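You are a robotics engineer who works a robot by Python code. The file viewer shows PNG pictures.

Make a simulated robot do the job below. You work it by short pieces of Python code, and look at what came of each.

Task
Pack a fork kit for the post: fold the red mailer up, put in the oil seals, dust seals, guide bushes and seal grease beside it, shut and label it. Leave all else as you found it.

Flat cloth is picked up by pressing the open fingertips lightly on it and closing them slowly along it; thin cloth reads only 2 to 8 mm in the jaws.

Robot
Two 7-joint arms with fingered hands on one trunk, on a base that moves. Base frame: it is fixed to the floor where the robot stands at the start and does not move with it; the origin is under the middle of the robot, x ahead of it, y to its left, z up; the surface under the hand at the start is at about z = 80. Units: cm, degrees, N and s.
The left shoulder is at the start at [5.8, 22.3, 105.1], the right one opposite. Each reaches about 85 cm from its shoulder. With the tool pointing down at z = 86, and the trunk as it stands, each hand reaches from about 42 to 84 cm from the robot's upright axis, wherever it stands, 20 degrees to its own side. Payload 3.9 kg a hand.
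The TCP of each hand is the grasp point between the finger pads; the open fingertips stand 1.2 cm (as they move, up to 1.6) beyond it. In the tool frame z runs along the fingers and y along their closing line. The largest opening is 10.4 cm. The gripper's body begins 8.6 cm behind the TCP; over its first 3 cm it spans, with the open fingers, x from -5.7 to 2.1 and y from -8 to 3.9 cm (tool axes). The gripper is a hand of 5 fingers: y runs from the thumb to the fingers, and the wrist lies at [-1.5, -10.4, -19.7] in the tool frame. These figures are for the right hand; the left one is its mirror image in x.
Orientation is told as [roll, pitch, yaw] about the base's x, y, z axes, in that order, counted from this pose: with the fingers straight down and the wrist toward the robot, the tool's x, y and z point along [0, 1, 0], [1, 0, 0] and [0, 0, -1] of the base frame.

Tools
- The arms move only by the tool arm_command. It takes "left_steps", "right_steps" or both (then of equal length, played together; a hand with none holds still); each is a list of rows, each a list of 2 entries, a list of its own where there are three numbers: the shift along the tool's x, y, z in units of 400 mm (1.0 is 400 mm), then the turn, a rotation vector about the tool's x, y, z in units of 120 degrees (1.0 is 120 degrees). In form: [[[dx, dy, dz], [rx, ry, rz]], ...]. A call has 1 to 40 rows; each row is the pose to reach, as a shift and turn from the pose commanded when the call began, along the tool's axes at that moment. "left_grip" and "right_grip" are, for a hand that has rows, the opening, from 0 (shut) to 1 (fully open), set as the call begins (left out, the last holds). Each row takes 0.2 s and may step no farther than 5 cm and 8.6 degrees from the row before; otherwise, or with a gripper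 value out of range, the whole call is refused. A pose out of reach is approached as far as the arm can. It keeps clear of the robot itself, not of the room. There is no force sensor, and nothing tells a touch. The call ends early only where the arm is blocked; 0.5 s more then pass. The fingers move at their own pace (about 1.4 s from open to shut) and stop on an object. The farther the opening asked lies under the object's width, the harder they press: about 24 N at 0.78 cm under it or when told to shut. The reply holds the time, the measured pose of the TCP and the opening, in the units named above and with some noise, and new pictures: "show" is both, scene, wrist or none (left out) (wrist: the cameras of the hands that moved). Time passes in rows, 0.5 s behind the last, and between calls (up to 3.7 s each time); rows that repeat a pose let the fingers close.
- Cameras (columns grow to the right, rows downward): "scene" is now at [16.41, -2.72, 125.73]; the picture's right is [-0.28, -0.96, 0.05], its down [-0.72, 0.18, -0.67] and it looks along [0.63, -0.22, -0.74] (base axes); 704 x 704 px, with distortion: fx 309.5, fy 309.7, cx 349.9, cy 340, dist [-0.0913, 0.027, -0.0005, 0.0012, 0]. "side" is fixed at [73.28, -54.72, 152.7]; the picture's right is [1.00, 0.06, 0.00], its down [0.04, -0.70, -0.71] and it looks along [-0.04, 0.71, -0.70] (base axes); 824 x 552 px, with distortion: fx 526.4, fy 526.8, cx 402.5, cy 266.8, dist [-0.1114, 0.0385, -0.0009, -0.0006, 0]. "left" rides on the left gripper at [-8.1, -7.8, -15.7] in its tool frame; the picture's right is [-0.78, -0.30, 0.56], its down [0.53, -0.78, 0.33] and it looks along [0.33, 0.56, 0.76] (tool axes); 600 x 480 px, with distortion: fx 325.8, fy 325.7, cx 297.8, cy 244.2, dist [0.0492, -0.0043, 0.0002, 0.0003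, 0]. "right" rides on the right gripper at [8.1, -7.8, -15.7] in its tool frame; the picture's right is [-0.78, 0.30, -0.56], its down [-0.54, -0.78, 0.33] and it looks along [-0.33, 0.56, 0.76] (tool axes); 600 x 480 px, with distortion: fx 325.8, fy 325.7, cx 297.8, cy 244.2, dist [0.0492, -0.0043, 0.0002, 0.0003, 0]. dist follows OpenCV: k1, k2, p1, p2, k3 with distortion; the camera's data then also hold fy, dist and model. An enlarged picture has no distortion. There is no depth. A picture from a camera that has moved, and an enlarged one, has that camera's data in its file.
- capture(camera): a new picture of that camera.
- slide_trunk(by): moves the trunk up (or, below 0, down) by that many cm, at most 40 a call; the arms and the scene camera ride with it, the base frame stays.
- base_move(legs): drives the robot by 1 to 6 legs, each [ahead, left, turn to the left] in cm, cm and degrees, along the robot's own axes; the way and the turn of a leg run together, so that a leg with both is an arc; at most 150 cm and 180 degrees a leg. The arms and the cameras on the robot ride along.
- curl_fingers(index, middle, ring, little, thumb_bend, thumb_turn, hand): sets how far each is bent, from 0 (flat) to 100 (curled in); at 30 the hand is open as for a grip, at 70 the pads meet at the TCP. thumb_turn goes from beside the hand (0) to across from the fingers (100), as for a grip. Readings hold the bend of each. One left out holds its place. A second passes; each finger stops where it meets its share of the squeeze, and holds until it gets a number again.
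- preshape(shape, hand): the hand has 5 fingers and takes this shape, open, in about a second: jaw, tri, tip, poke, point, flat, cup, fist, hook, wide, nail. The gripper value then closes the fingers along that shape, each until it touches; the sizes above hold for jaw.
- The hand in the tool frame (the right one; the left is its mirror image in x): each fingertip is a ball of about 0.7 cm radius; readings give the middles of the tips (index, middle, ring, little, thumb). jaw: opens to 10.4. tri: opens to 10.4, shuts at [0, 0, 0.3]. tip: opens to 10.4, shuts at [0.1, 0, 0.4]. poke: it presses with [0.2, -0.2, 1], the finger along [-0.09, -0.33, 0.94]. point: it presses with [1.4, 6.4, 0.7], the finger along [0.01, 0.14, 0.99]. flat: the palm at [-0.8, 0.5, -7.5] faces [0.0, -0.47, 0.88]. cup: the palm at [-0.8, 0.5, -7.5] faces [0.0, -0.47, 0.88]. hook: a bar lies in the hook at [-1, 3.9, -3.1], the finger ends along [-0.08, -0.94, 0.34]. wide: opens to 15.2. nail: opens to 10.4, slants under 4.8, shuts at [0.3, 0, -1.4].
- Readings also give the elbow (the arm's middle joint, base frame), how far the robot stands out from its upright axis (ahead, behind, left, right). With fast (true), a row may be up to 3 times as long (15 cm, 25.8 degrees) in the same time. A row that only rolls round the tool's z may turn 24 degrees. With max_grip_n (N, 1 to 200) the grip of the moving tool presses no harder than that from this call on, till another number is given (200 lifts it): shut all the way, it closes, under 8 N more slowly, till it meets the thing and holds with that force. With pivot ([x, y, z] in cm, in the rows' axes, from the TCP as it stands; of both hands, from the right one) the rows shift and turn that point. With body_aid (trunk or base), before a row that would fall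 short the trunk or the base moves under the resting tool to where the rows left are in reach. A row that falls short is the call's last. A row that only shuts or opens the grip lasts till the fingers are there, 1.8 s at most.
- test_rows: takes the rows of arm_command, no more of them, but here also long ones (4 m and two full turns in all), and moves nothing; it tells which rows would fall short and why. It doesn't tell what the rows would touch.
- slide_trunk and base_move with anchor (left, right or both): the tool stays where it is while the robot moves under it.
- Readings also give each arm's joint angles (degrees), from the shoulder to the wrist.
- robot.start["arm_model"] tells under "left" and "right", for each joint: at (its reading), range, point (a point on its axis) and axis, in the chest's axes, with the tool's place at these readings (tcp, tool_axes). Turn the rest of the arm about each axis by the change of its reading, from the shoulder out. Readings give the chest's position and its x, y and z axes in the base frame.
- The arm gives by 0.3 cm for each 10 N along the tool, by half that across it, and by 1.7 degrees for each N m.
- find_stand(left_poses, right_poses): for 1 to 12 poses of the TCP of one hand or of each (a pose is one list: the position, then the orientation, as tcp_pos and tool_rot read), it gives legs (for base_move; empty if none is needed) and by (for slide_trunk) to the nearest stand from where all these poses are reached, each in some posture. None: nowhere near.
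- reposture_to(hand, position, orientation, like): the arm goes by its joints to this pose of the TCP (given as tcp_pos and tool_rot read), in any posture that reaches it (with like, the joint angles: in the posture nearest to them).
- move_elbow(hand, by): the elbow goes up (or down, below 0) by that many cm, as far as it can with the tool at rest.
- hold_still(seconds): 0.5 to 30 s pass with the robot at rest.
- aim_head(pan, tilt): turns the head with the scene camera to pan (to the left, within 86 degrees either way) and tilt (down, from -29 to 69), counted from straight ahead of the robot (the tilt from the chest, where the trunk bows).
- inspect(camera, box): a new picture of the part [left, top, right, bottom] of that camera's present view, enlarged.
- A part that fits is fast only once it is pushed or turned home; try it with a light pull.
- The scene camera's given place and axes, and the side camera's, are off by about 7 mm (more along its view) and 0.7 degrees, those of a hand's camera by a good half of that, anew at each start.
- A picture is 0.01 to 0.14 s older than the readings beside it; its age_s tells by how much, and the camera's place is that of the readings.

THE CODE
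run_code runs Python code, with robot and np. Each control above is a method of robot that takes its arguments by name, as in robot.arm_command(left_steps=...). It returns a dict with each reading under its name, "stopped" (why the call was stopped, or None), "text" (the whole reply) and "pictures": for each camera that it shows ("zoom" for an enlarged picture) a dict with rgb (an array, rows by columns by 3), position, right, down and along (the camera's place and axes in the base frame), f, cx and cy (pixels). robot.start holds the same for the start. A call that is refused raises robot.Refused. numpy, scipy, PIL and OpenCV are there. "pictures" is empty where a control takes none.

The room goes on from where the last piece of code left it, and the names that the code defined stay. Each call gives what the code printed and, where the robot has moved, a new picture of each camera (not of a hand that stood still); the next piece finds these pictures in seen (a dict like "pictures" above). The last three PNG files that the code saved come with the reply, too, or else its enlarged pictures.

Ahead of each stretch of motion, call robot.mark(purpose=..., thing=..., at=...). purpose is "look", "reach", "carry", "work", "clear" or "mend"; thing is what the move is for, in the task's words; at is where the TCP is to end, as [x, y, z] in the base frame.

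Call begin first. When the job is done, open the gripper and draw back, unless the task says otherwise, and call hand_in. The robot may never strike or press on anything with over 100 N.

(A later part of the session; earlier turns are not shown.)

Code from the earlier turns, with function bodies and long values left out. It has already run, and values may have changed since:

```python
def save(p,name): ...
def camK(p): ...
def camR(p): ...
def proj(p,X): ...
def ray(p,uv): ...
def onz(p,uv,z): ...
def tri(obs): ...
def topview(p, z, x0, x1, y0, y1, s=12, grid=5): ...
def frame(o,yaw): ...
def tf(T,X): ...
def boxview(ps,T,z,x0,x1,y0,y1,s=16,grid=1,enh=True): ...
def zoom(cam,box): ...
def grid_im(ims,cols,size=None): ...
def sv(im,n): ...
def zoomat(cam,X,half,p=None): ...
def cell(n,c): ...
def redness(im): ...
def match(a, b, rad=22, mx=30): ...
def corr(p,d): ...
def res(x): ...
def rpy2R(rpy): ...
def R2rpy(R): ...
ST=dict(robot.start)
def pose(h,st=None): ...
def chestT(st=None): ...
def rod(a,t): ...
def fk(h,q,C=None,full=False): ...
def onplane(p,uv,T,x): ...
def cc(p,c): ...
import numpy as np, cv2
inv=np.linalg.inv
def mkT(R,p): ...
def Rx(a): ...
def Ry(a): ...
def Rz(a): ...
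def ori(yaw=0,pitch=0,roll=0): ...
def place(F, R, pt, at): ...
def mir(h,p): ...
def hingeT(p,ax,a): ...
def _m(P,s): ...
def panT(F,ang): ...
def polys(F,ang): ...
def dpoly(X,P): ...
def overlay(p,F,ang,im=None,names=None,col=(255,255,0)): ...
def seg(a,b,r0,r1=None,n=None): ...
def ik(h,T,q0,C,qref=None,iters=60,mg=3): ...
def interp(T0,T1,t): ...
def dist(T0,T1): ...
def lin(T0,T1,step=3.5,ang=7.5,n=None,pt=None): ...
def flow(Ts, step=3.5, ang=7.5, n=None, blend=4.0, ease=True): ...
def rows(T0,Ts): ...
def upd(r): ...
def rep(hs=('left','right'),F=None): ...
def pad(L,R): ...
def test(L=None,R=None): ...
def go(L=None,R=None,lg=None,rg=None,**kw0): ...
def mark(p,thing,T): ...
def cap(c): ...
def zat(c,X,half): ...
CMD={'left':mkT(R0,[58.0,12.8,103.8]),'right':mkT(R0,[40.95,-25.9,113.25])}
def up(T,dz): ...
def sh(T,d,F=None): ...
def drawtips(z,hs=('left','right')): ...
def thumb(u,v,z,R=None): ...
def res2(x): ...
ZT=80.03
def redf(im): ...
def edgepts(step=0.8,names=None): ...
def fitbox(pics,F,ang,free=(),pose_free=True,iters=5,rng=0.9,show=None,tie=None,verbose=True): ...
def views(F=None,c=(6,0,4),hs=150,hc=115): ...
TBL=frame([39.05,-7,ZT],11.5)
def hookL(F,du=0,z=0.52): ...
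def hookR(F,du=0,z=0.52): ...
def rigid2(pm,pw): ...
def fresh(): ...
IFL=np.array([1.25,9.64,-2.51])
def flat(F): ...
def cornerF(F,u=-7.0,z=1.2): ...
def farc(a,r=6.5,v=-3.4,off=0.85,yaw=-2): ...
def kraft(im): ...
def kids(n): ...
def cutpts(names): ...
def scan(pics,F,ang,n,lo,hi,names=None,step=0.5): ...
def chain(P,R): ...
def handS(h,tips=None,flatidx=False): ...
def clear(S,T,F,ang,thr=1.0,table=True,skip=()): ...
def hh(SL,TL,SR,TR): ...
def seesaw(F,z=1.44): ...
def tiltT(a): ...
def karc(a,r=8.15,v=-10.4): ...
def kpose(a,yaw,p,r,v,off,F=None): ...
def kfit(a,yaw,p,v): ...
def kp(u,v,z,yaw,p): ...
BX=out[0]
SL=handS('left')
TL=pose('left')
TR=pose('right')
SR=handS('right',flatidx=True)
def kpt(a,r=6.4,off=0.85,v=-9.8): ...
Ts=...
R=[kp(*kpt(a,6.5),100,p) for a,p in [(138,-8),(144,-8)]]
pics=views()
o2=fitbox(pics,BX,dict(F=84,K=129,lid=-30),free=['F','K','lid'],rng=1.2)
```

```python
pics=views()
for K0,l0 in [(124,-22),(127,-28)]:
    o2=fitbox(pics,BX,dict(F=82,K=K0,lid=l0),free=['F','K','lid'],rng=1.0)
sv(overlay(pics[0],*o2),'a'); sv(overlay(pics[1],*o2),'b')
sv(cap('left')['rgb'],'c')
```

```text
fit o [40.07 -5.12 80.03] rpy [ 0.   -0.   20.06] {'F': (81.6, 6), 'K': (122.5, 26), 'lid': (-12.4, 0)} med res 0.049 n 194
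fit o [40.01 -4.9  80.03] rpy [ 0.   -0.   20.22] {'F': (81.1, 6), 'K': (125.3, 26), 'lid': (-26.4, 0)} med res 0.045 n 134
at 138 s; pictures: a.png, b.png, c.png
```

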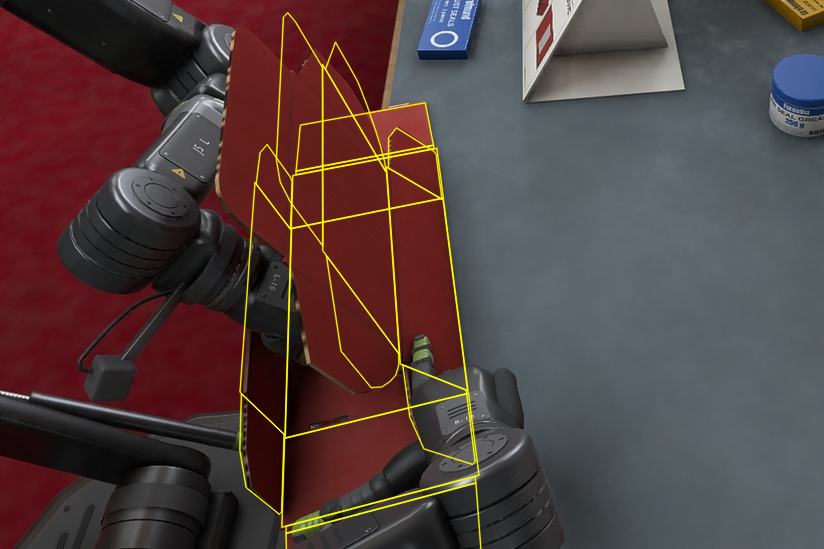

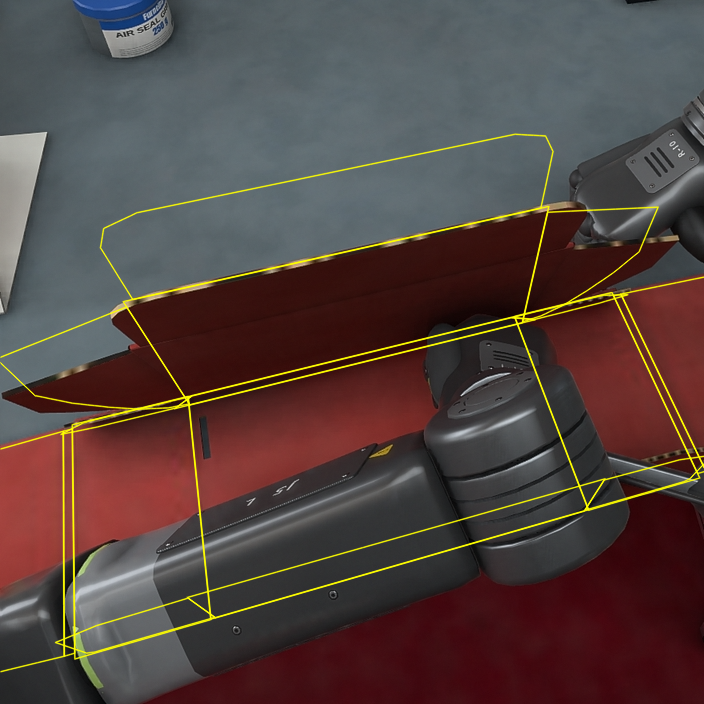

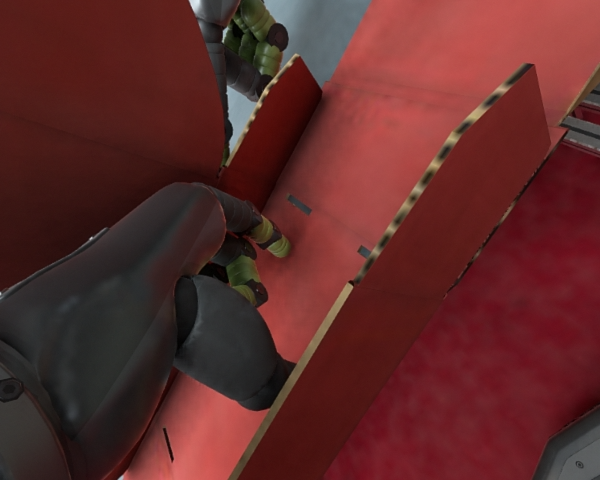

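```python
R=[kp(*kpt(a,6.4),100,p) for a,p in [(134,-8),(123,-10),(113,-12),(104,-13),(97,-14),(91,-14),(86,-14),(81,-14),(75,-14)]]
go([CMD['left']]*len(R),R)
rep()
pics=views()
print(scan(pics,BX,dict(F=82,K=86,lid=0),'K',70,100,names=['K','eKR','eKL']))
o2=fitbox(pics,BX,dict(F=82,K=86,lid=-4),free=['F','K','lid'],rng=1.2)
sv(overlay(pics[0],*o2),'a'); sv(overlay(pics[1],*o2),'b')
```

```text
left tcp [ 41.06 -12.34  81.42] box [-1.69 -7.02  1.39] rpy [ 11.7   -0.9  -24.31] dev [-0.11 -0.21  0.76] 0.5 deg open 7.42 tip
   q [37.3, 5.1, -71.4, 109.5, -3.0, -103.7, 52.8] tips(box) [[2.49, -8.76, 1.1], [-2.19, -6.86, 6.18], [-1.88, -5.46, 7.24], [-1.55, -4.63, 8.14], [-5.77, -5.09, 1.02]]
right tcp [ 58.69 -17.54  81.35] box [ 13.02 -18.04   1.32] rpy [ -0.1  -14.1  100.09] dev [0.1  0.16 0.01] 0.2 deg open 15.89 fingers
   q [66.3, 20.2, -64.3, 36.6, 113.3, -88.8, -102.6] tips(box) [[10.33, -9.67, 6.13], [14.32, -19.85, 6.77], [15.79, -20.0, 7.1], [17.01, -19.9, 7.58], [3.37, -25.3, 8.56]]
K [(88.5, 0.082), (86.5, 0.11)]
[(88.5, 0.082), (86.5, 0.11)]
fit o [40.11 -4.94 80.03] rpy [ 0.    0.   20.57] {'F': (80.4, 12), 'K': (85.8, 18), 'lid': (-0.7, 29)} med res 0.052 n 233
at 141 s; pictures: scene, right, side, a.png, b.png
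```

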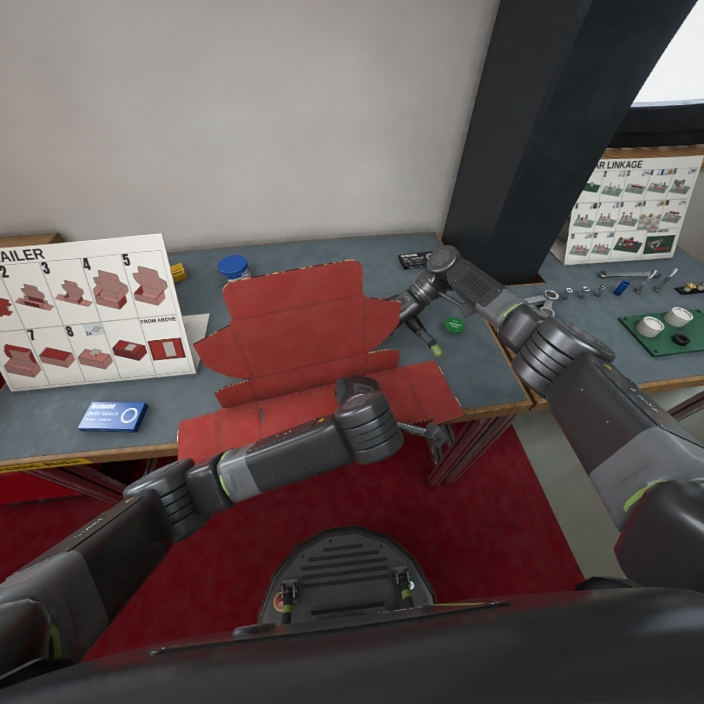

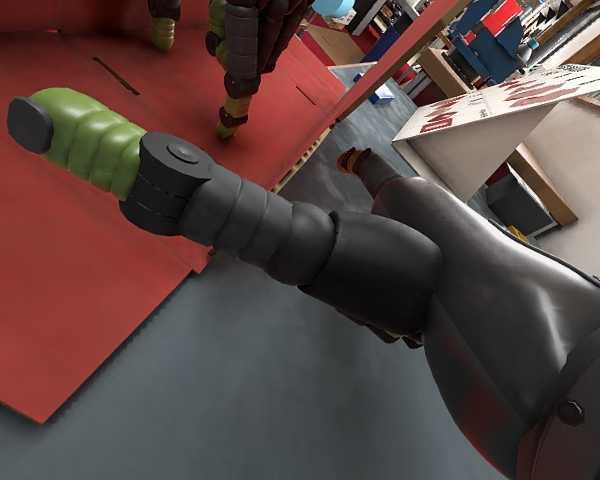

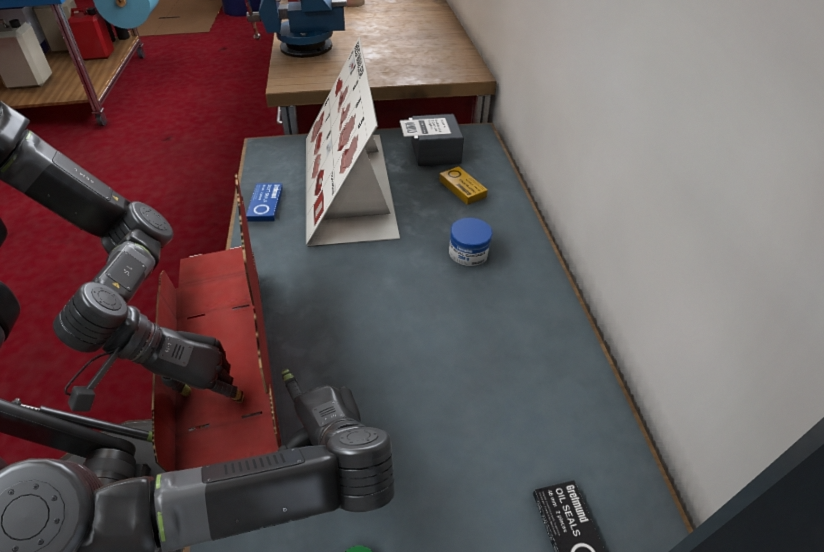

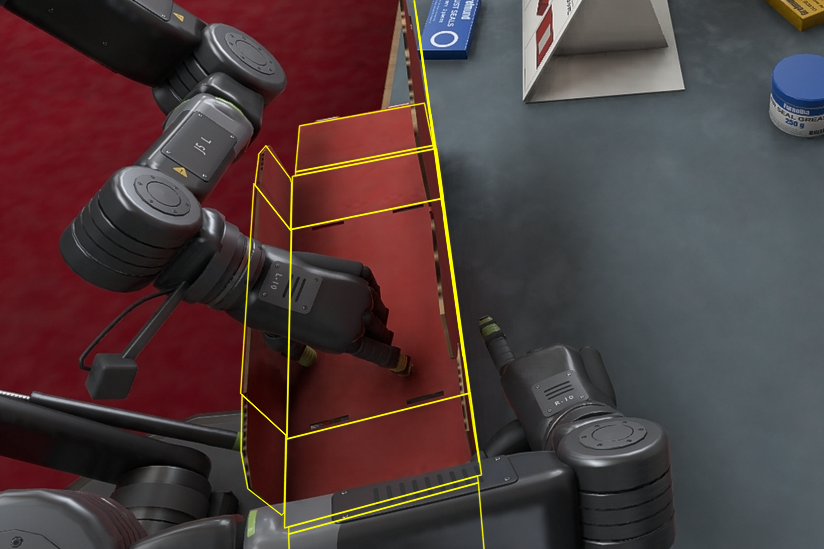

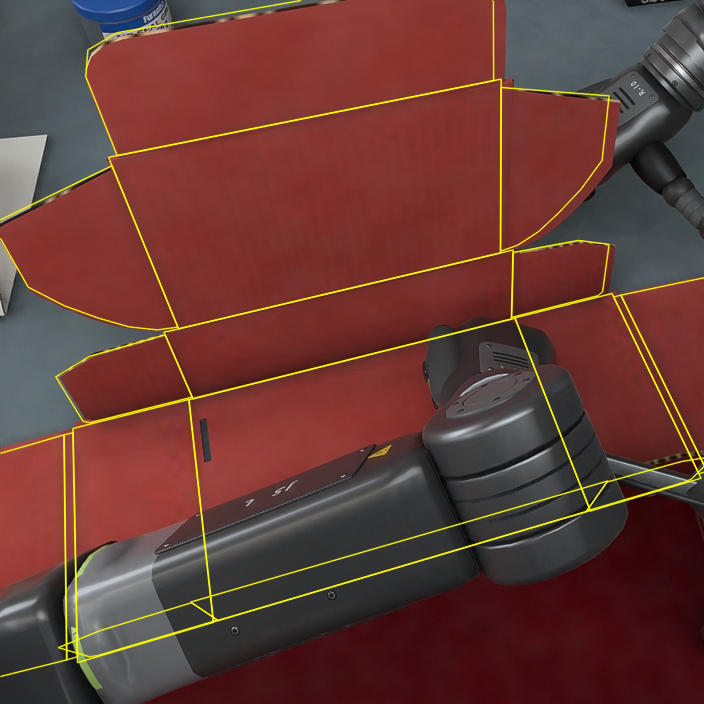

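```python
BX=frame([40.17,-5.12,ZT],20.4); ANG=dict(F=83,K=86.5,lid=-0.5)
def edge_u(v):
    a=tf(inv(BX)@TBL,np.array([[0,0,0],[0,1,0.]])); return a[0,0]+(v-a[0,1])*(a[1,0]-a[0,0])/(a[1,1]-a[0,1])
print([(v,round(edge_u(v),2)) for v in (-28,-18,-10,0,5,10,18,28)])
tipsL=np.array(ST['left_fingertips']); IL_=tipsL[0]; TH_=tipsL[4]
print(np.round(ori(0,10,0),2),np.round(ori(0,0,10),2))
def holdpose(pi,yaw,lean,ti=IL_,tt=TH_):
    # both tips level; lean about the line of the tips
    R0=ori(yaw,0,0); d=R0@(ti-tt); ax=d/np.linalg.norm(d)
    R=rod(ax,np.radians(lean))@R0
    return place(BX,R,ti,pi)
qL=np.array(ST['left_joint angles']); C=chestT()
res=[]
for yaw in (-45,-55,-65,-75,-85):
  for lean in (-10,0,10,20):
    for iu in (2,3,4):
      for iv in (0,2):
        T=holdpose([iu,iv,1.0],yaw,lean)
        th=tf(inv(BX)@T,TH_[None])[0]
        c1=clear(SL,T,BX,dict(F=126,K=86.5),thr=3,table=False,skip=('base','SL'))
        c2=clear(SL,T,BX,dict(F=88,K=86.5,SR=90,PR=45,IR=45,eFR=90,eKR=90),thr=3,table=False,skip=('base','SL','F','K','lid','tuck','wL','wR'))
        m=min([3]+list(c1.values())+list(c2.values()))
        if m>0.3:
            q,e=ik('left',T,qL,C)[:2]
            res.append((yaw,lean,iu,iv,np.round(th[:2],1).tolist(),round(th[0]-edge_u(th[1]),1),round(iu-edge_u(iv),1),m,min(c1,key=c1.get),round(float(e),2),np.round(q).tolist()))
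for r in res: print(r)
```

```text
[(-28, np.float64(-5.87)), (-18, np.float64(-4.31)), (-10, np.float64(-3.06)), (0, np.float64(-1.49)), (5, np.float64(-0.71)), (10, np.float64(0.08)), (18, np.float64(1.33)), (28, np.float64(2.89))]
[[ 0.    0.98 -0.17]
 [ 1.    0.    0.  ]
 [ 0.   -0.17 -0.98]] [[ 0.    1.    0.  ]
 [ 0.98  0.    0.17]
 [ 0.17  0.   -0.98]]
(-55, 0, 4, 0, [-1.2, 7.4], np.float64(-0.9), np.float64(5.5), 0.5, 'palm:lid', 0.0, [37.0, 38.0, -59.0, 121.0, 36.0, -69.0, 23.0])
(-55, 0, 4, 2, [-1.2, 9.4], np.float64(-1.2), np.float64(5.2), 0.5, 'palm:lid', 0.0, [36.0, 41.0, -58.0, 123.0, 38.0, -67.0, 22.0])
(-65, -10, 2, 0, [-1.9, 8.2], np.float64(-1.7), np.float64(3.5), 0.4, 'palm:lid', 0.0, [30.0, 36.0, -46.0, 116.0, 55.0, -69.0, 3.0])
(-65, -10, 2, 2, [-1.9, 10.2], np.float64(-2.0), np.float64(3.2), 0.4, 'palm:lid', 0.0, [29.0, 39.0, -44.0, 117.0, 58.0, -68.0, 1.0])
(-65, 0, 3, 0, [-0.9, 8.2], np.float64(-0.7), np.float64(4.5), 0.8, 'f3:lid', 0.0, [37.0, 39.0, -57.0, 120.0, 45.0, -66.0, 10.0])
(-65, 0, 3, 2, [-0.9, 10.2], np.float64(-1.0), np.float64(4.2), 0.8, 'f3:lid', 0.0, [36.0, 43.0, -56.0, 121.0, 47.0, -64.0, 8.0])
(-65, 10, 4, 0, [0.1, 8.2], np.float64(0.3), np.float64(5.5), 1.2, 'f3:K', 0.0, [42.0, 39.0, -65.0, 122.0, 33.0, -67.0, 15.0])
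(-65, 10, 4, 2, [0.1, 10.2], np.float64(0.0), np.float64(5.2), 1.2, 'f3:K', 0.0, [41.0, 43.0, -65.0, 124.0, 35.0, -65.0, 15.0])
(-75, 0, 2, 0, [-0.4, 8.7], np.float64(-0.3), np.float64(3.5), 1.1, 'f3:lid', 0.0, [35.0, 38.0, -53.0, 117.0, 54.0, -67.0, -5.0])
(-75, 0, 2, 2, [-0.4, 10.7], np.float64(-0.6), np.float64(3.2), 1.1, 'f3:lid', 0.0, [34.0, 41.0, -51.0, 118.0, 56.0, -66.0, -7.0])
(-75, 10, 2, 0, [-0.4, 8.7], np.float64(-0.3), np.float64(3.5), 0.5, 'thumb:F', 0.0, [42.0, 42.0, -66.0, 123.0, 41.0, -62.0, 4.0])
(-75, 10, 2, 2, [-0.4, 10.7], np.float64(-0.6), np.float64(3.2), 0.5, 'thumb:F', 0.0, [42.0, 46.0, -65.0, 124.0, 43.0, -60.0, 3.0])
(-75, 10, 3, 0, [0.6, 8.7], np.float64(0.7), np.float64(4.5), 1.5, 'f3:K', 0.0, [42.0, 41.0, -64.0, 121.0, 42.0, -62.0, 2.0])
(-75, 10, 3, 2, [0.6, 10.7], np.float64(0.4), np.float64(4.2), 1.5, 'f3:K', 0.0, [42.0, 45.0, -64.0, 122.0, 44.0, -60.0, 1.0])
(-75, 10, 4, 0, [1.6, 8.7], np.float64(1.7), np.float64(5.5), 0.5, 'f3:K', 0.0, [42.0, 41.0, -63.0, 119.0, 44.0, -62.0, 0.0])
(-75, 10, 4, 2, [1.6, 10.7], np.float64(1.4), np.float64(5.2), 0.5, 'f3:K', 0.0, [41.0, 44.0, -62.0, 120.0, 45.0, -60.0, -1.0])
(-75, 20, 3, 0, [0.6, 8.7], np.float64(0.7), np.float64(4.5), 0.5, 'thumb:F', 0.0, [46.0, 42.0, -74.0, 125.0, 27.0, -62.0, 11.0])
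(-75, 20, 3, 2, [0.6, 10.7], np.float64(0.4), np.float64(4.2), 0.5, 'thumb:F', 0.0, [46.0, 46.0, -74.0, 127.0, 28.0, -60.0, 10.0])
(-75, 20, 4, 0, [1.6, 8.7], np.float64(1.7), np.float64(5.5), 1.4, 'thumb:F', 0.0, [47.0, 42.0, -73.0, 123.0, 29.0, -62.0, 9.0])
(-75, 20, 4, 2, [1.6, 10.7], np.float64(1.4), np.float64(5.2), 1.4, 'thumb:F', 0.0, [46.0, 46.0, -73.0, 125.0, 30.0, -59.0, 8.0])
(-85, 0, 2, 0, [1.2, 9.0], np.float64(1.2), np.float64(3.5), 0.5, 'f3:lid', 0.0, [33.0, 34.0, -46.0, 112.0, 61.0, -72.0, -22.0])
(-85, 0, 2, 2, [1.2, 11.0], np.float64(0.9), np.float64(3.2), 0.5, 'f3:lid', 0.0, [31.0, 37.0, -43.0, 114.0, 63.0, -72.0, -24.0])
(-85, 10, 2, 0, [1.2, 9.0], np.float64(1.2), np.float64(3.5), 1.8, 'thumb:F', 0.0, [40.0, 41.0, -60.0, 119.0, 52.0, -61.0, -14.0])
(-85, 10, 2, 2, [1.2, 11.0], np.float64(0.9), np.float64(3.2), 1.8, 'thumb:F', 0.0, [39.0, 45.0, -59.0, 120.0, 54.0, -60.0, -16.0])
(-85, 10, 3, 0, [2.2, 9.0], np.float64(2.2), np.float64(4.5), 0.9, 'f3:K', 0.0, [40.0, 40.0, -58.0, 117.0, 53.0, -62.0, -16.0])
(-85, 10, 3, 2, [2.2, 11.0], np.float64(1.9), np.float64(4.2), 0.9, 'f3:K', 0.0, [39.0, 44.0, -57.0, 118.0, 55.0, -61.0, -18.0])
(-85, 20, 2, 0, [1.2, 9.0], np.float64(1.2), np.float64(3.5), 0.7, 'f0:F', 0.0, [48.0, 45.0, -75.0, 124.0, 36.0, -55.0, -2.0])
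(-85, 20, 2, 2, [1.2, 11.0], np.float64(0.9), np.float64(3.2), 0.7, 'f0:F', 0.0, [48.0, 49.0, -75.0, 125.0, 38.0, -53.0, -3.0])
(-85, 20, 3, 0, [2.2, 9.0], np.float64(2.2), np.float64(4.5), 1.5, 'f0:F', 0.0, [48.0, 44.0, -74.0, 122.0, 38.0, -55.0, -4.0])
(-85, 20, 3, 2, [2.2, 11.0], np.float64(1.9), np.float64(4.2), 1.5, 'f0:F', 0.0, [48.0, 48.0, -73.0, 123.0, 40.0, -53.0, -5.0])
(-85, 20, 4, 0, [3.2, 9.0], np.float64(3.2), np.float64(5.5), 0.9, 'f3:K', 0.0, [48.0, 44.0, -72.0, 120.0, 40.0, -54.0, -6.0])
(-85, 20, 4, 2, [3.2, 11.0], np.float64(2.9), np.float64(5.2), 0.9, 'f3:K', 0.0, [48.0, 48.0, -72.0, 122.0, 41.0, -52.0, -7.0])
at 141 s; pictures: none, as the robot has not moved
```

```python
SR=handS('right',flatidx=True)
def onp(name,ang,ul,vl,off=0.84,F=None):
    F=BX if F is None else F
    T=panT(F,ang)[name]
    return tf(inv(BX)@T,np.array([[ul,vl,-off]]))[0]
print(type(panT(BX,ANG)), onp('K',dict(K=90),14,-10), onp('base',{},0,0,0))
HL=holdpose([3.6,0.3,1.0],-77,13)
print(np.round(tf(inv(BX)@HL,tipsL),1))
L0=CMD['left']
Lp=flow([L0,up(L0,2.6),up(HL,2.0),HL,up(HL,-0.68)],n=12,blend=1.5)
for T in Lp: print(np.round(tf(inv(BX)@T,tipsL[[0,4]]),1).tolist(),clear(SL,T,BX,ANG,thr=1.0,table=False,skip=('base',)))
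def earR(name,a,yaw,p,ang,h=3.7,lev=5.8):
    A=dict(ang); A[name]=a
    s=1 if name[1]=='K' else -1
    return kp(*onp(name,A,s*(7.69+h),-(11.74+lev)),yaw,p),A
q=np.array(ST['right_joint angles'])
for a,yaw,p in [(-10,100,-12),(0,100,-12),(30,98,-12),(60,94,-12),(90,88,-12),(110,82,-12),(130,78,-12)]:
    T,A=earR('eKR',a,yaw,p,ANG)
    q,e=ik('right',T,q,C)[:2]
    print(a,np.round(tf(inv(BX)@T,IFL[None])[0],1),clear(SR,T,BX,A,thr=1.2),hh(SL,HL,SR,T),np.round(q),round(float(e),2))
```

```text
<class 'dict'> [  8.66 -10.     6.44] [0. 0. 0.]
[[3.6 0.3 1. ]
 [2.2 5.1 6.2]
 [3.5 5.6 7.3]
 [4.3 5.9 8.2]
 [1.5 9.1 1.1]]
[[2.6, -8.6, 1.9], [-5.7, -5.0, 1.8]] {}
[[2.8, -7.9, 2.9], [-5.1, -3.6, 2.9]] {}
[[3.0, -7.0, 2.9], [-4.5, -2.0, 2.9]] {}
[[3.2, -6.2, 3.0], [-3.8, -0.4, 2.9]] {}
[[3.3, -5.3, 3.0], [-3.1, 1.1, 2.9]] {}
[[3.4, -4.4, 3.0], [-2.3, 2.6, 3.0]] {}
[[3.5, -3.5, 3.0], [-1.5, 4.1, 3.0]] {}
[[3.6, -2.5, 3.0], [-0.7, 5.5, 3.0]] {}
[[3.6, -1.5, 3.0], [0.1, 6.9, 3.0]] {}
[[3.6, -0.4, 3.0], [1.0, 8.3, 3.1]] {}
[[3.6, 0.3, 1.5], [1.5, 9.1, 1.6]] {}
[[3.6, 0.3, 0.3], [1.5, 9.1, 0.4]] {}
-10 [  9.9 -17.3   3.7] {'f0:eKR': -0.1} 17.2 [  71.   15.  -66.   10.  111.  -97. -121.] 0.14
0 [  8.9 -17.5   3.8] {'f0:eKR': 0.2} 17.1 [  68.   22.  -66.   23.  113.  -95. -115.] 0.0
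30 [  5.9 -17.2   4. ] {'f0:eKR': 0.2} 16.1 [  62.   34.  -66.   48.  116.  -87. -103.] 0.0
60 [  3.4 -15.5   4.1] {'f0:eKR': 0.2} 14.0 [ 56.  42. -64.  66. 116. -79. -94.] 0.0
90 [  2.1 -12.7   4.2] {'f0:eKR': 0.2} 11.2 [ 51.  47. -62.  79. 114. -70. -84.] 0.0
110 [  2.1 -10.7   4.2] {'f0:eKR': 0.2} 9.2 [ 48.  49. -61.  88. 110. -62. -75.] 0.0
130 [ 2.9 -8.8  4.1] {'f0:eKR': 0.1, 'thumb:eFR': 1.1} 7.3 [ 46.  49. -60.  91. 106. -57. -68.] 0.0
at 141 s; pictures: none, as the robot has not moved
```

```python
def earR(name,a,yaw,p,ang,h=3.7,lev=5.7):
    A=dict(ang); A[name]=a
    s=1 if name[1]=='K' else -1
    return kp(*onp(name,A,s*(7.69+h),-(11.74+lev),off=0.74),yaw,p),A
E=[earR('eKR',a,y,p,ANG)[0] for a,y,p in [(-9,94,-6),(5,94,-6),(20,94,-7),(35,93,-8),(50,92,-9),(65,90,-10),(80,88,-11),(93,86,-12),(105,84,-12),(116,82,-12),(124,80,-12),(128,79,-12)]]
R0=CMD['right']
Rp=flow([R0,kp(10.3,-13.5,5.2,97,-10),E[0]],n=12,blend=1.5)
for T in Rp[::2]: print(clear(SR,T,BX,ANG,thr=0.8))
Lall=Lp+[Lp[-1]]*(len(E)-1); Rall=Rp+E[1:]
print(test(Lall,Rall))
mark('reach','right back ear of the mailer; left hand holds the base',Rp[-1])
go(Lp,Rp)
rep()
pics=views()
o2=fitbox(pics,BX,ANG,free=['F','K','lid'],rng=0.7)
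sv(overlay(pics[0],*o2),'a')
```

```text
Traceback (most recent call last):
  File "code76", line 7, in <module>
    Rp=flow([R0,kp(10.3,-13.5,5.2,97,-10),E[0]],n=12,blend=1.5)
                ~~^^^^^^^^^^^^^^^^^^^^^^^
  File "code60", line 4, in kp
    def kp(u,v,z,yaw,p): return place(BX,ori(yaw,p),IFL,[u,v,z])
                                         ~~~^^^^^^^
ValueError: matmul: Input operand 1 has a mismatch in its core dimension 0, with gufunc signature (n?,k),(k,m?)->(n?,m?) (size 4 is different from 3)
at 141 s; pictures: none, as the robot has not moved
```

```python
import types
used={}
def names(co):
    s=set(co.co_names)
    for c in co.co_consts:
        if isinstance(c,types.CodeType): s|=names(c)
    return s
for k,f in list(globals().items()):
    if isinstance(f,types.FunctionType) and f.__globals__ is globals():
        for n in names(f.__code__):
            if n in globals() and not isinstance(globals()[n],(types.FunctionType,types.ModuleType,type)): used.setdefault(n,[]).append(k)
for n,v in used.items(): print(n,v)
R0=np.array([[0,1,0],[1,0,0],[0,0,-1.]])
print(np.round(ori(0,10,0),2)); print(np.round(pose('left')-TL,2))
```

```text
T ['proj', 'tf', 'R2rpy', 'chestT', 'fk', 'ik', 'interp', 'dist']
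robot ['zoom', 'zoomat', 'test', 'go', 'mark', 'cap', 'fresh']
PA ['cell']
R0 ['rpy2R', 'R2rpy', 'ori']
ST ['pose', 'chestT', 'upd', 'rep', 'drawtips', 'handS']
AX ['fk']
AM ['fk']
inv ['onplane', 'lin', 'rows', 'rep', 'clear', 'tiltT', 'edge_u', 'onp']
CORR ['cc']
ZM ['panT', 'polys', 'fitbox', 'cutpts']
PAN ['panT', 'polys', 'edgepts', 'fitbox', 'kids', 'cutpts']
RNG ['ik']
x ['ik', 'fitbox']
BX ['rep', 'sh', 'thumb', 'farc', 'views', 'karc', 'kpose', 'kfit', 'kp', 'edge_u', 'holdpose', 'onp']
CMD ['rep', 'test', 'go']
TH ['thumb']
RN ['thumb']
OB2 ['res2']
sig ['res2']
CAP2 ['res2']
CAP ['res2']
cams ['res2']
IFL ['farc', 'karc', 'kpose', 'kp']
IL ['hookL']
IR ['hookR']
ZT ['rigid2', 'flat']
MIDL ['cornerF']
TBL ['clear', 'tiltT', 'edge_u']
ALL ['kfit']
[[ 0.    0.98 -0.17]
 [ 1.    0.    0.  ]
 [ 0.   -0.17 -0.98]]
[[ 0.    0.   -0.    0.02]
 [-0.   -0.    0.    0.04]
 [ 0.   -0.    0.    0.03]
 [ 0.    0.    0.    0.  ]]
at 141 s; pictures: none, as the robot has not moved
```

```python
Ea=[earR('eKR',a,y,p,ANG)[0] for a,y,p in [(-9,94,-6),(5,94,-6),(20,94,-7),(35,93,-8),(50,92,-9),(65,90,-10),(80,88,-11),(93,86,-12),(105,84,-12),(116,82,-12),(124,80,-12),(128,79,-12)]]
Rp=flow([CMD['right'],kp(10.3,-13.5,5.2,97,-10),Ea[0]],n=12,blend=1.5)
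for T_ in Rp[::2]: print(clear(SR,T_,BX,ANG,thr=0.8))
Lall=Lp+[Lp[-1]]*(len(Ea)-1); Rall=Rp+Ea[1:]
print(test(Lall,Rall))
mark('reach','right back ear of the mailer; left hand holds the base',Rp[-1])
go(Lp,Rp)
rep()
pics=views()
o2=fitbox(pics,BX,ANG,free=['F','K','lid'],rng=0.7)
sv(overlay(pics[0],*o2),'a')
```

```text
{}
{}
{}
{}
{}
{'f0:eKR': 0.8}
every row is in reach
left fingertips at the last pose, as now bent (base frame): [[43.3, -3.5, 80.4], [40.4, 0.4, 85.5], [41.4, 1.4, 86.7], [42.1, 2.0, 87.6], [38.4, 4.0, 80.5]]
right fingertips at the last pose, as now bent (base frame): [[46.1, -12.4, 84.1], [50.0, -22.7, 85.2], [51.4, -22.7, 85.7], [52.6, -22.6, 86.1], [38.9, -27.9, 87.2]]
{'stopped': None, 'text': 'every row is in reach\nleft fingertips at the last pose, as now bent (base frame): [[43.3, -3.5, 80.4], [40.4, 0.4, 85.5], [41.4, 1.4, 86.7], [42.1, 2.0, 87.6], [38.4, 4.0, 80.5]]\nright fingertips at the last pose, as now bent (base frame): [[46.1, -12.4, 84.1], [50.0, -22.7, 85.2], [51.4, -22.7, 85.7], [52.6, -22.6, 86.1], [38.9, -27.9, 87.2]]', 'every row is in reach': '', 'left fingertips at the last pose, as now bent (base frame)': [[43.3, -3.5, 80.4], [40.4, 0.4, 85.5], [41.4, 1.4, 86.7], [42.1, 2.0, 87.6], [38.4, 4.0, 80.5]], 'right fingertips at the last pose, as now bent (base frame)': [[46.1, -12.4, 84.1], [50.0, -22.7, 85.2], [51.4, -22.7, 85.7], [52.6, -22.6, 86.1], [38.9, -27.9, 87.2]], 'pictures': {}}
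left tcp [40.74  0.17 81.44] box [2.38 4.76 1.41] rpy [ 13.1  -0.2 -77.1] dev [-0.07  0.09  0.73] 0.3 deg open 7.37 tip
   q [44.5, 43.0, -67.5, 121.2, 40.8, -59.0, 1.4] tips(box) [[3.38, 0.5, 1.05], [2.1, 5.16, 6.2], [3.38, 5.75, 7.3], [4.22, 5.98, 8.22], [1.48, 9.27, 1.15]]
right tcp [ 60.22 -25.74  80.14] box [ 11.6  -26.32   0.11] rpy [ 0.  -6.  93.9] dev [ 0.05  0.13 -0.1 ] 0.1 deg open 15.88 fingers
   q [65.7, 30.8, -67.0, 44.8, 111.1, -84.5, -99.1] tips(box) [[9.8, -17.12, 3.65], [12.66, -27.47, 5.78], [14.1, -27.72, 6.17], [15.32, -27.69, 6.66], [1.17, -31.42, 8.07]]
fit o [40.16 -5.21 80.03] rpy [ 0.   -0.   20.31] {'F': (81.4, 40), 'K': (85.1, 7), 'lid': (-1.2, 16)} med res 0.045 n 273
at 143 s; pictures: scene, right, left, side, a.png
```

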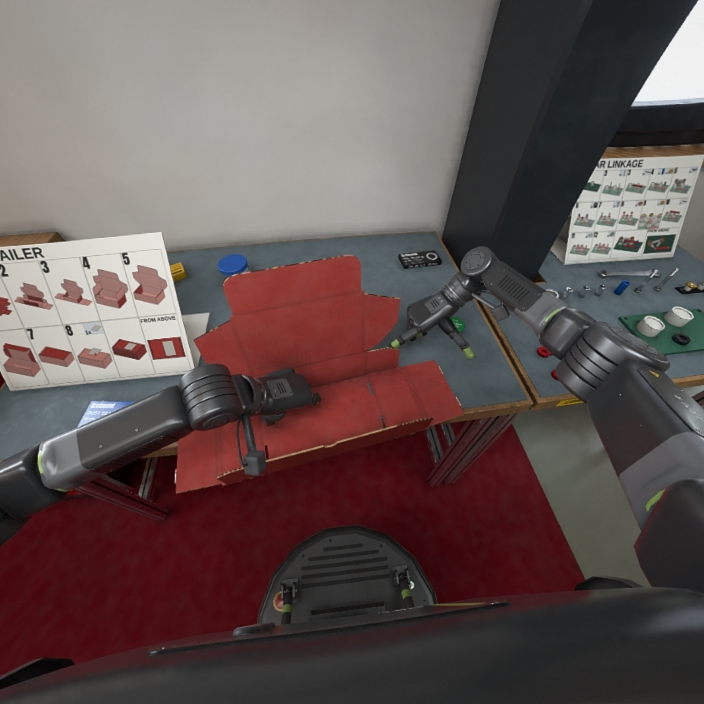

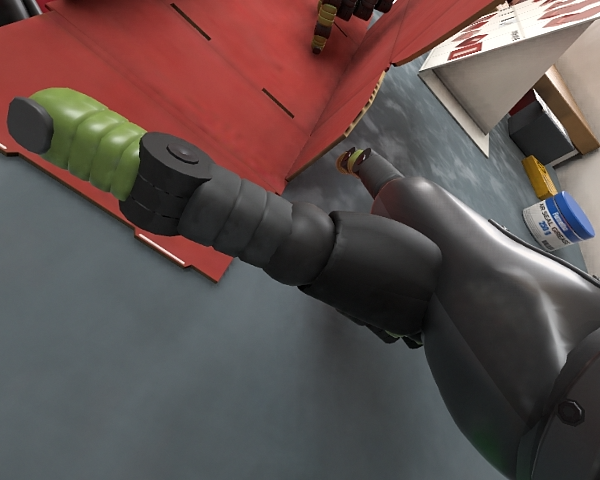

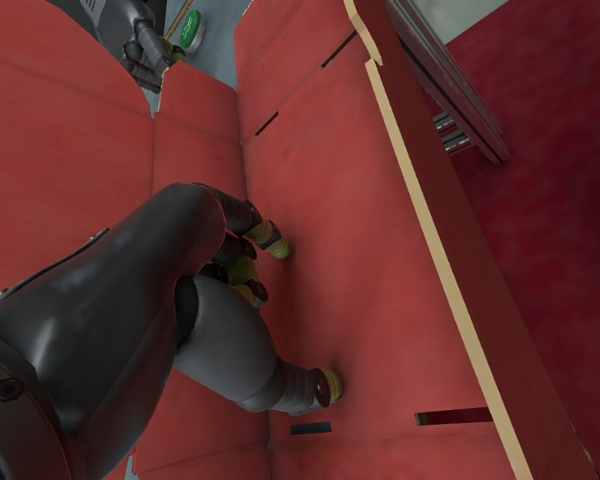

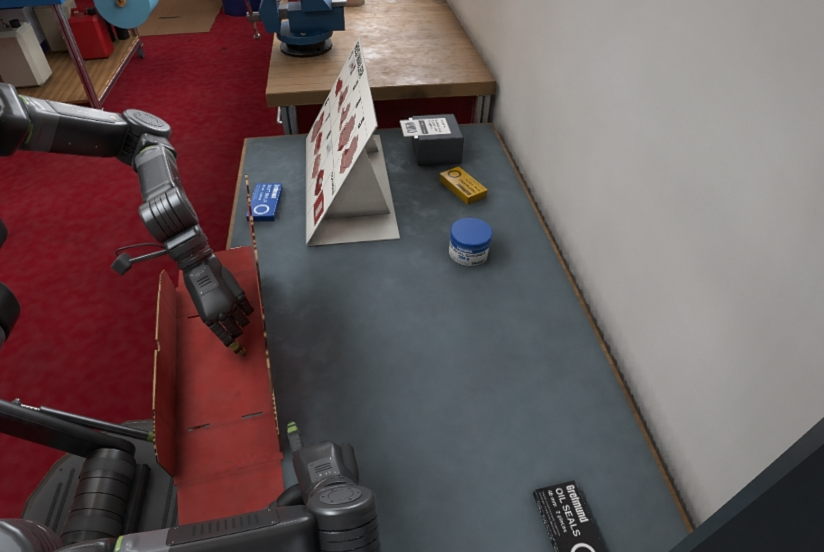

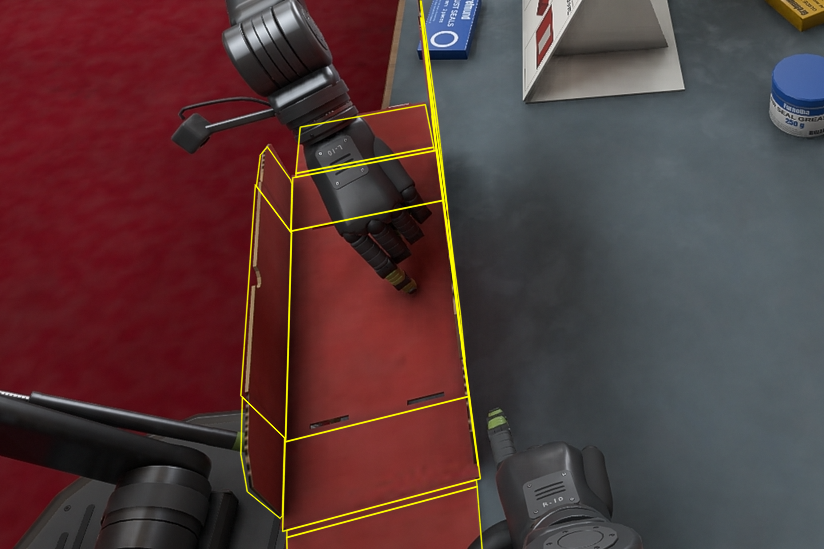

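```python
BX=o2[0]; ANG=dict(F=81.5,K=85.5,lid=-0.8)
Ea=[earR('eKR',a,y,p,ANG)[0] for a,y,p in [(8,94,-6),(28,93,-7),(48,92,-9),(67,90,-10),(85,88,-11),(101,85,-12),(114,82,-12),(124,80,-12),(129,79,-12)]]
mark('work','right back ear of the mailer',Ea[-1])
go([CMD['left']]*len(Ea),Ea)
rep()
pics=views()
o2=fitbox(pics,BX,dict(ANG,eKR=126),free=['F','K','lid','eKR'],rng=0.7)
print(scan(pics,BX,o2[1],'eKR',100,150))
sv(overlay(pics[0],*o2),'a')
```

```text
left tcp [40.74  0.21 81.45] box [2.42 4.88 1.42] rpy [ 13.2   -0.   -77.31] dev [-0.06  0.12  0.74] 0.4 deg open 7.52 tip
   q [44.6, 43.0, -67.5, 121.2, 41.0, -59.1, 1.2] tips(box) [[3.42, 0.5, 1.01], [2.14, 5.27, 6.21], [3.42, 5.84, 7.32], [4.26, 6.06, 8.24], [1.54, 9.43, 1.12]]
right tcp [ 48.69 -20.86  79.82] box [  2.56 -17.64  -0.21] rpy [  0.   -12.2   79.09] dev [0.02 0.18 0.04] 0.2 deg open 15.73 fingers
   q [51.0, 49.6, -66.9, 90.6, 110.2, -55.2, -70.2] tips(box) [[2.48, -8.15, 5.18], [3.17, -19.61, 5.3], [4.49, -20.27, 5.64], [5.67, -20.6, 6.12], [-8.99, -20.73, 7.22]]
fit o [39.85 -5.15 80.03] rpy [ 0.  -0.  18.9] {'F': (81.4, 44), 'K': (80.0, 8), 'lid': (0.4, 14), 'eKR': (107.2, 14)} med res 0.050 n 244
eKR [(130.0, 0.062), (130.5, 0.147)]
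[(130.0, 0.062), (130.5, 0.147)]
at 146 s; pictures: scene, right, side, a.png
```

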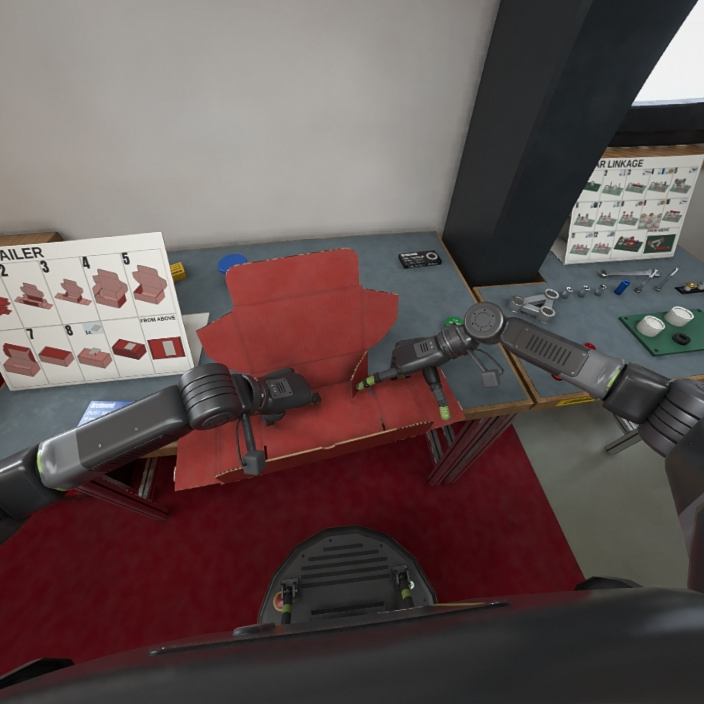

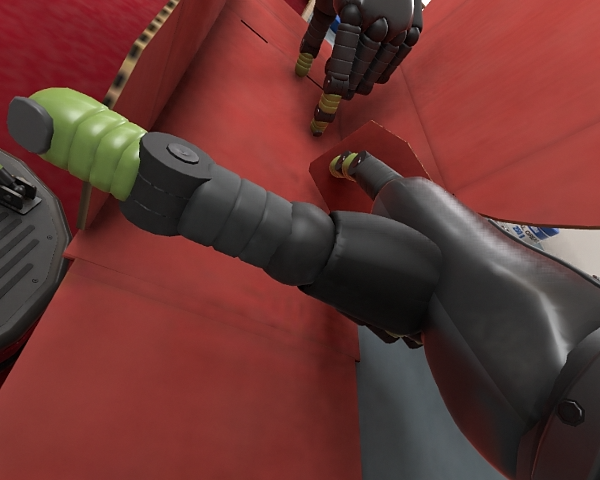

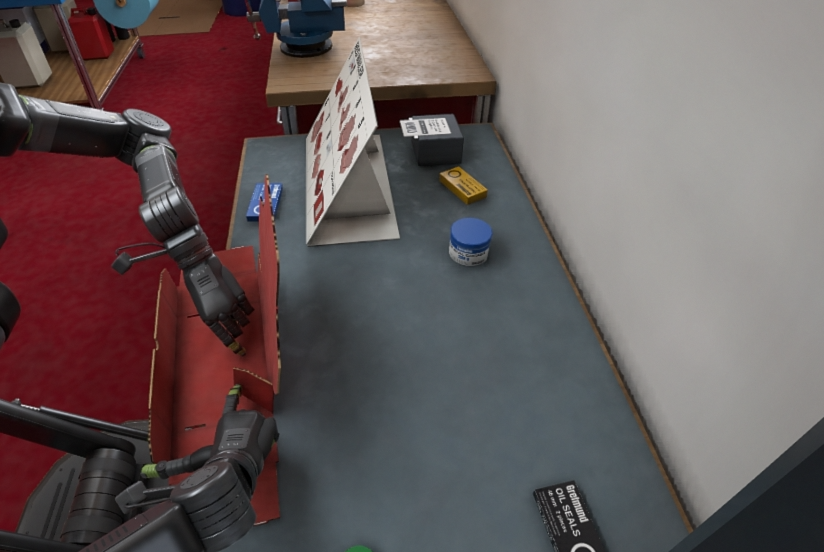

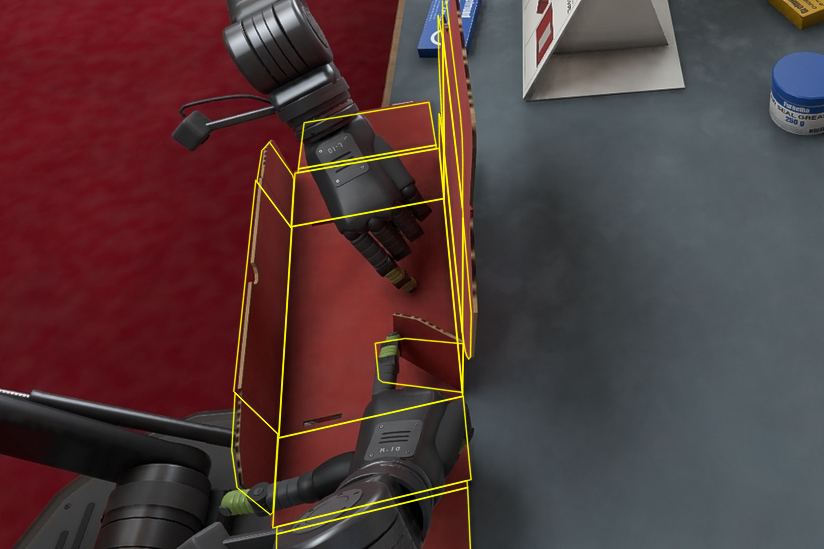

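```python
BX=o2[0]
Rp=[kp(2.2,-10.2,4.4,79,-12),kp(1.9,-12.0,4.5,78,-12),kp(1.6,-13.8,4.8,76,-11),kp(0.2,-14.6,7.0,71,-8),kp(-2.0,-14.0,9.4,65,-5)]
for T_ in Rp: print(clear(SR,T_,BX,dict(ANG,eKR=90),thr=0.8))
mark('reach','front wall of the mailer',Rp[-1])
go([CMD['left']]*len(Rp),Rp)
rep()
pics=views()
for K0 in (79,85):
    o2=fitbox(pics,BX,dict(ANG,K=K0,eKR=90),free=['F','K','lid'],rng=0.7)
print(scan(pics,o2[0],o2[1],'eKR',60,120))
sv(overlay(pics[0],*o2),'a'); sv(cap('left')['rgb'],'b')
```

```text
{'f0:eKR': -0.8}
{'f0:eKR': -0.5}
{}
{}
{}
left tcp [40.78  0.21 81.48] box [2.62 4.77 1.45] rpy [ 13.2  -0.2 -75.8] dev [-0.02  0.11  0.77] 0.4 deg open 7.53 tip
   q [44.7, 43.0, -67.5, 121.1, 40.9, -59.1, 1.2] tips(box) [[3.81, 0.49, 1.1], [2.32, 5.17, 6.24], [3.58, 5.78, 7.34], [4.42, 6.03, 8.27], [1.56, 9.15, 1.14]]
right tcp [ 42.69 -28.29  86.03] box [ -4.81 -22.81   6.  ] rpy [-0.1 -4.9 65. ] dev [ 0.02  0.23 -0.06] 0.1 deg open 15.91 fingers
   q [49.8, 72.6, -65.2, 118.8, 97.9, -46.5, -41.2] tips(box) [[-2.01, -13.78, 9.27], [-4.41, -24.22, 11.7], [-3.27, -25.13, 12.09], [-2.18, -25.69, 12.58], [-16.36, -22.09, 14.02]]
fit o [39.97 -5.24 80.03] rpy [ 0.  -0.  19.2] {'F': (81.4, 43), 'K': (77.5, 3), 'lid': (-1.7, 3)} med res 0.053 n 285
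fit o [39.98 -5.29 80.03] rpy [ 0.   -0.   19.21] {'F': (81.3, 43), 'K': (88.1, 2), 'lid': (-4.7, 8)} med res 0.043 n 211
eKR [(98.5, 0.051), (93.5, 0.135)]
[(98.5, 0.051), (93.5, 0.135)]
at 148 s; pictures: scene, right, side, a.png, b.png
```

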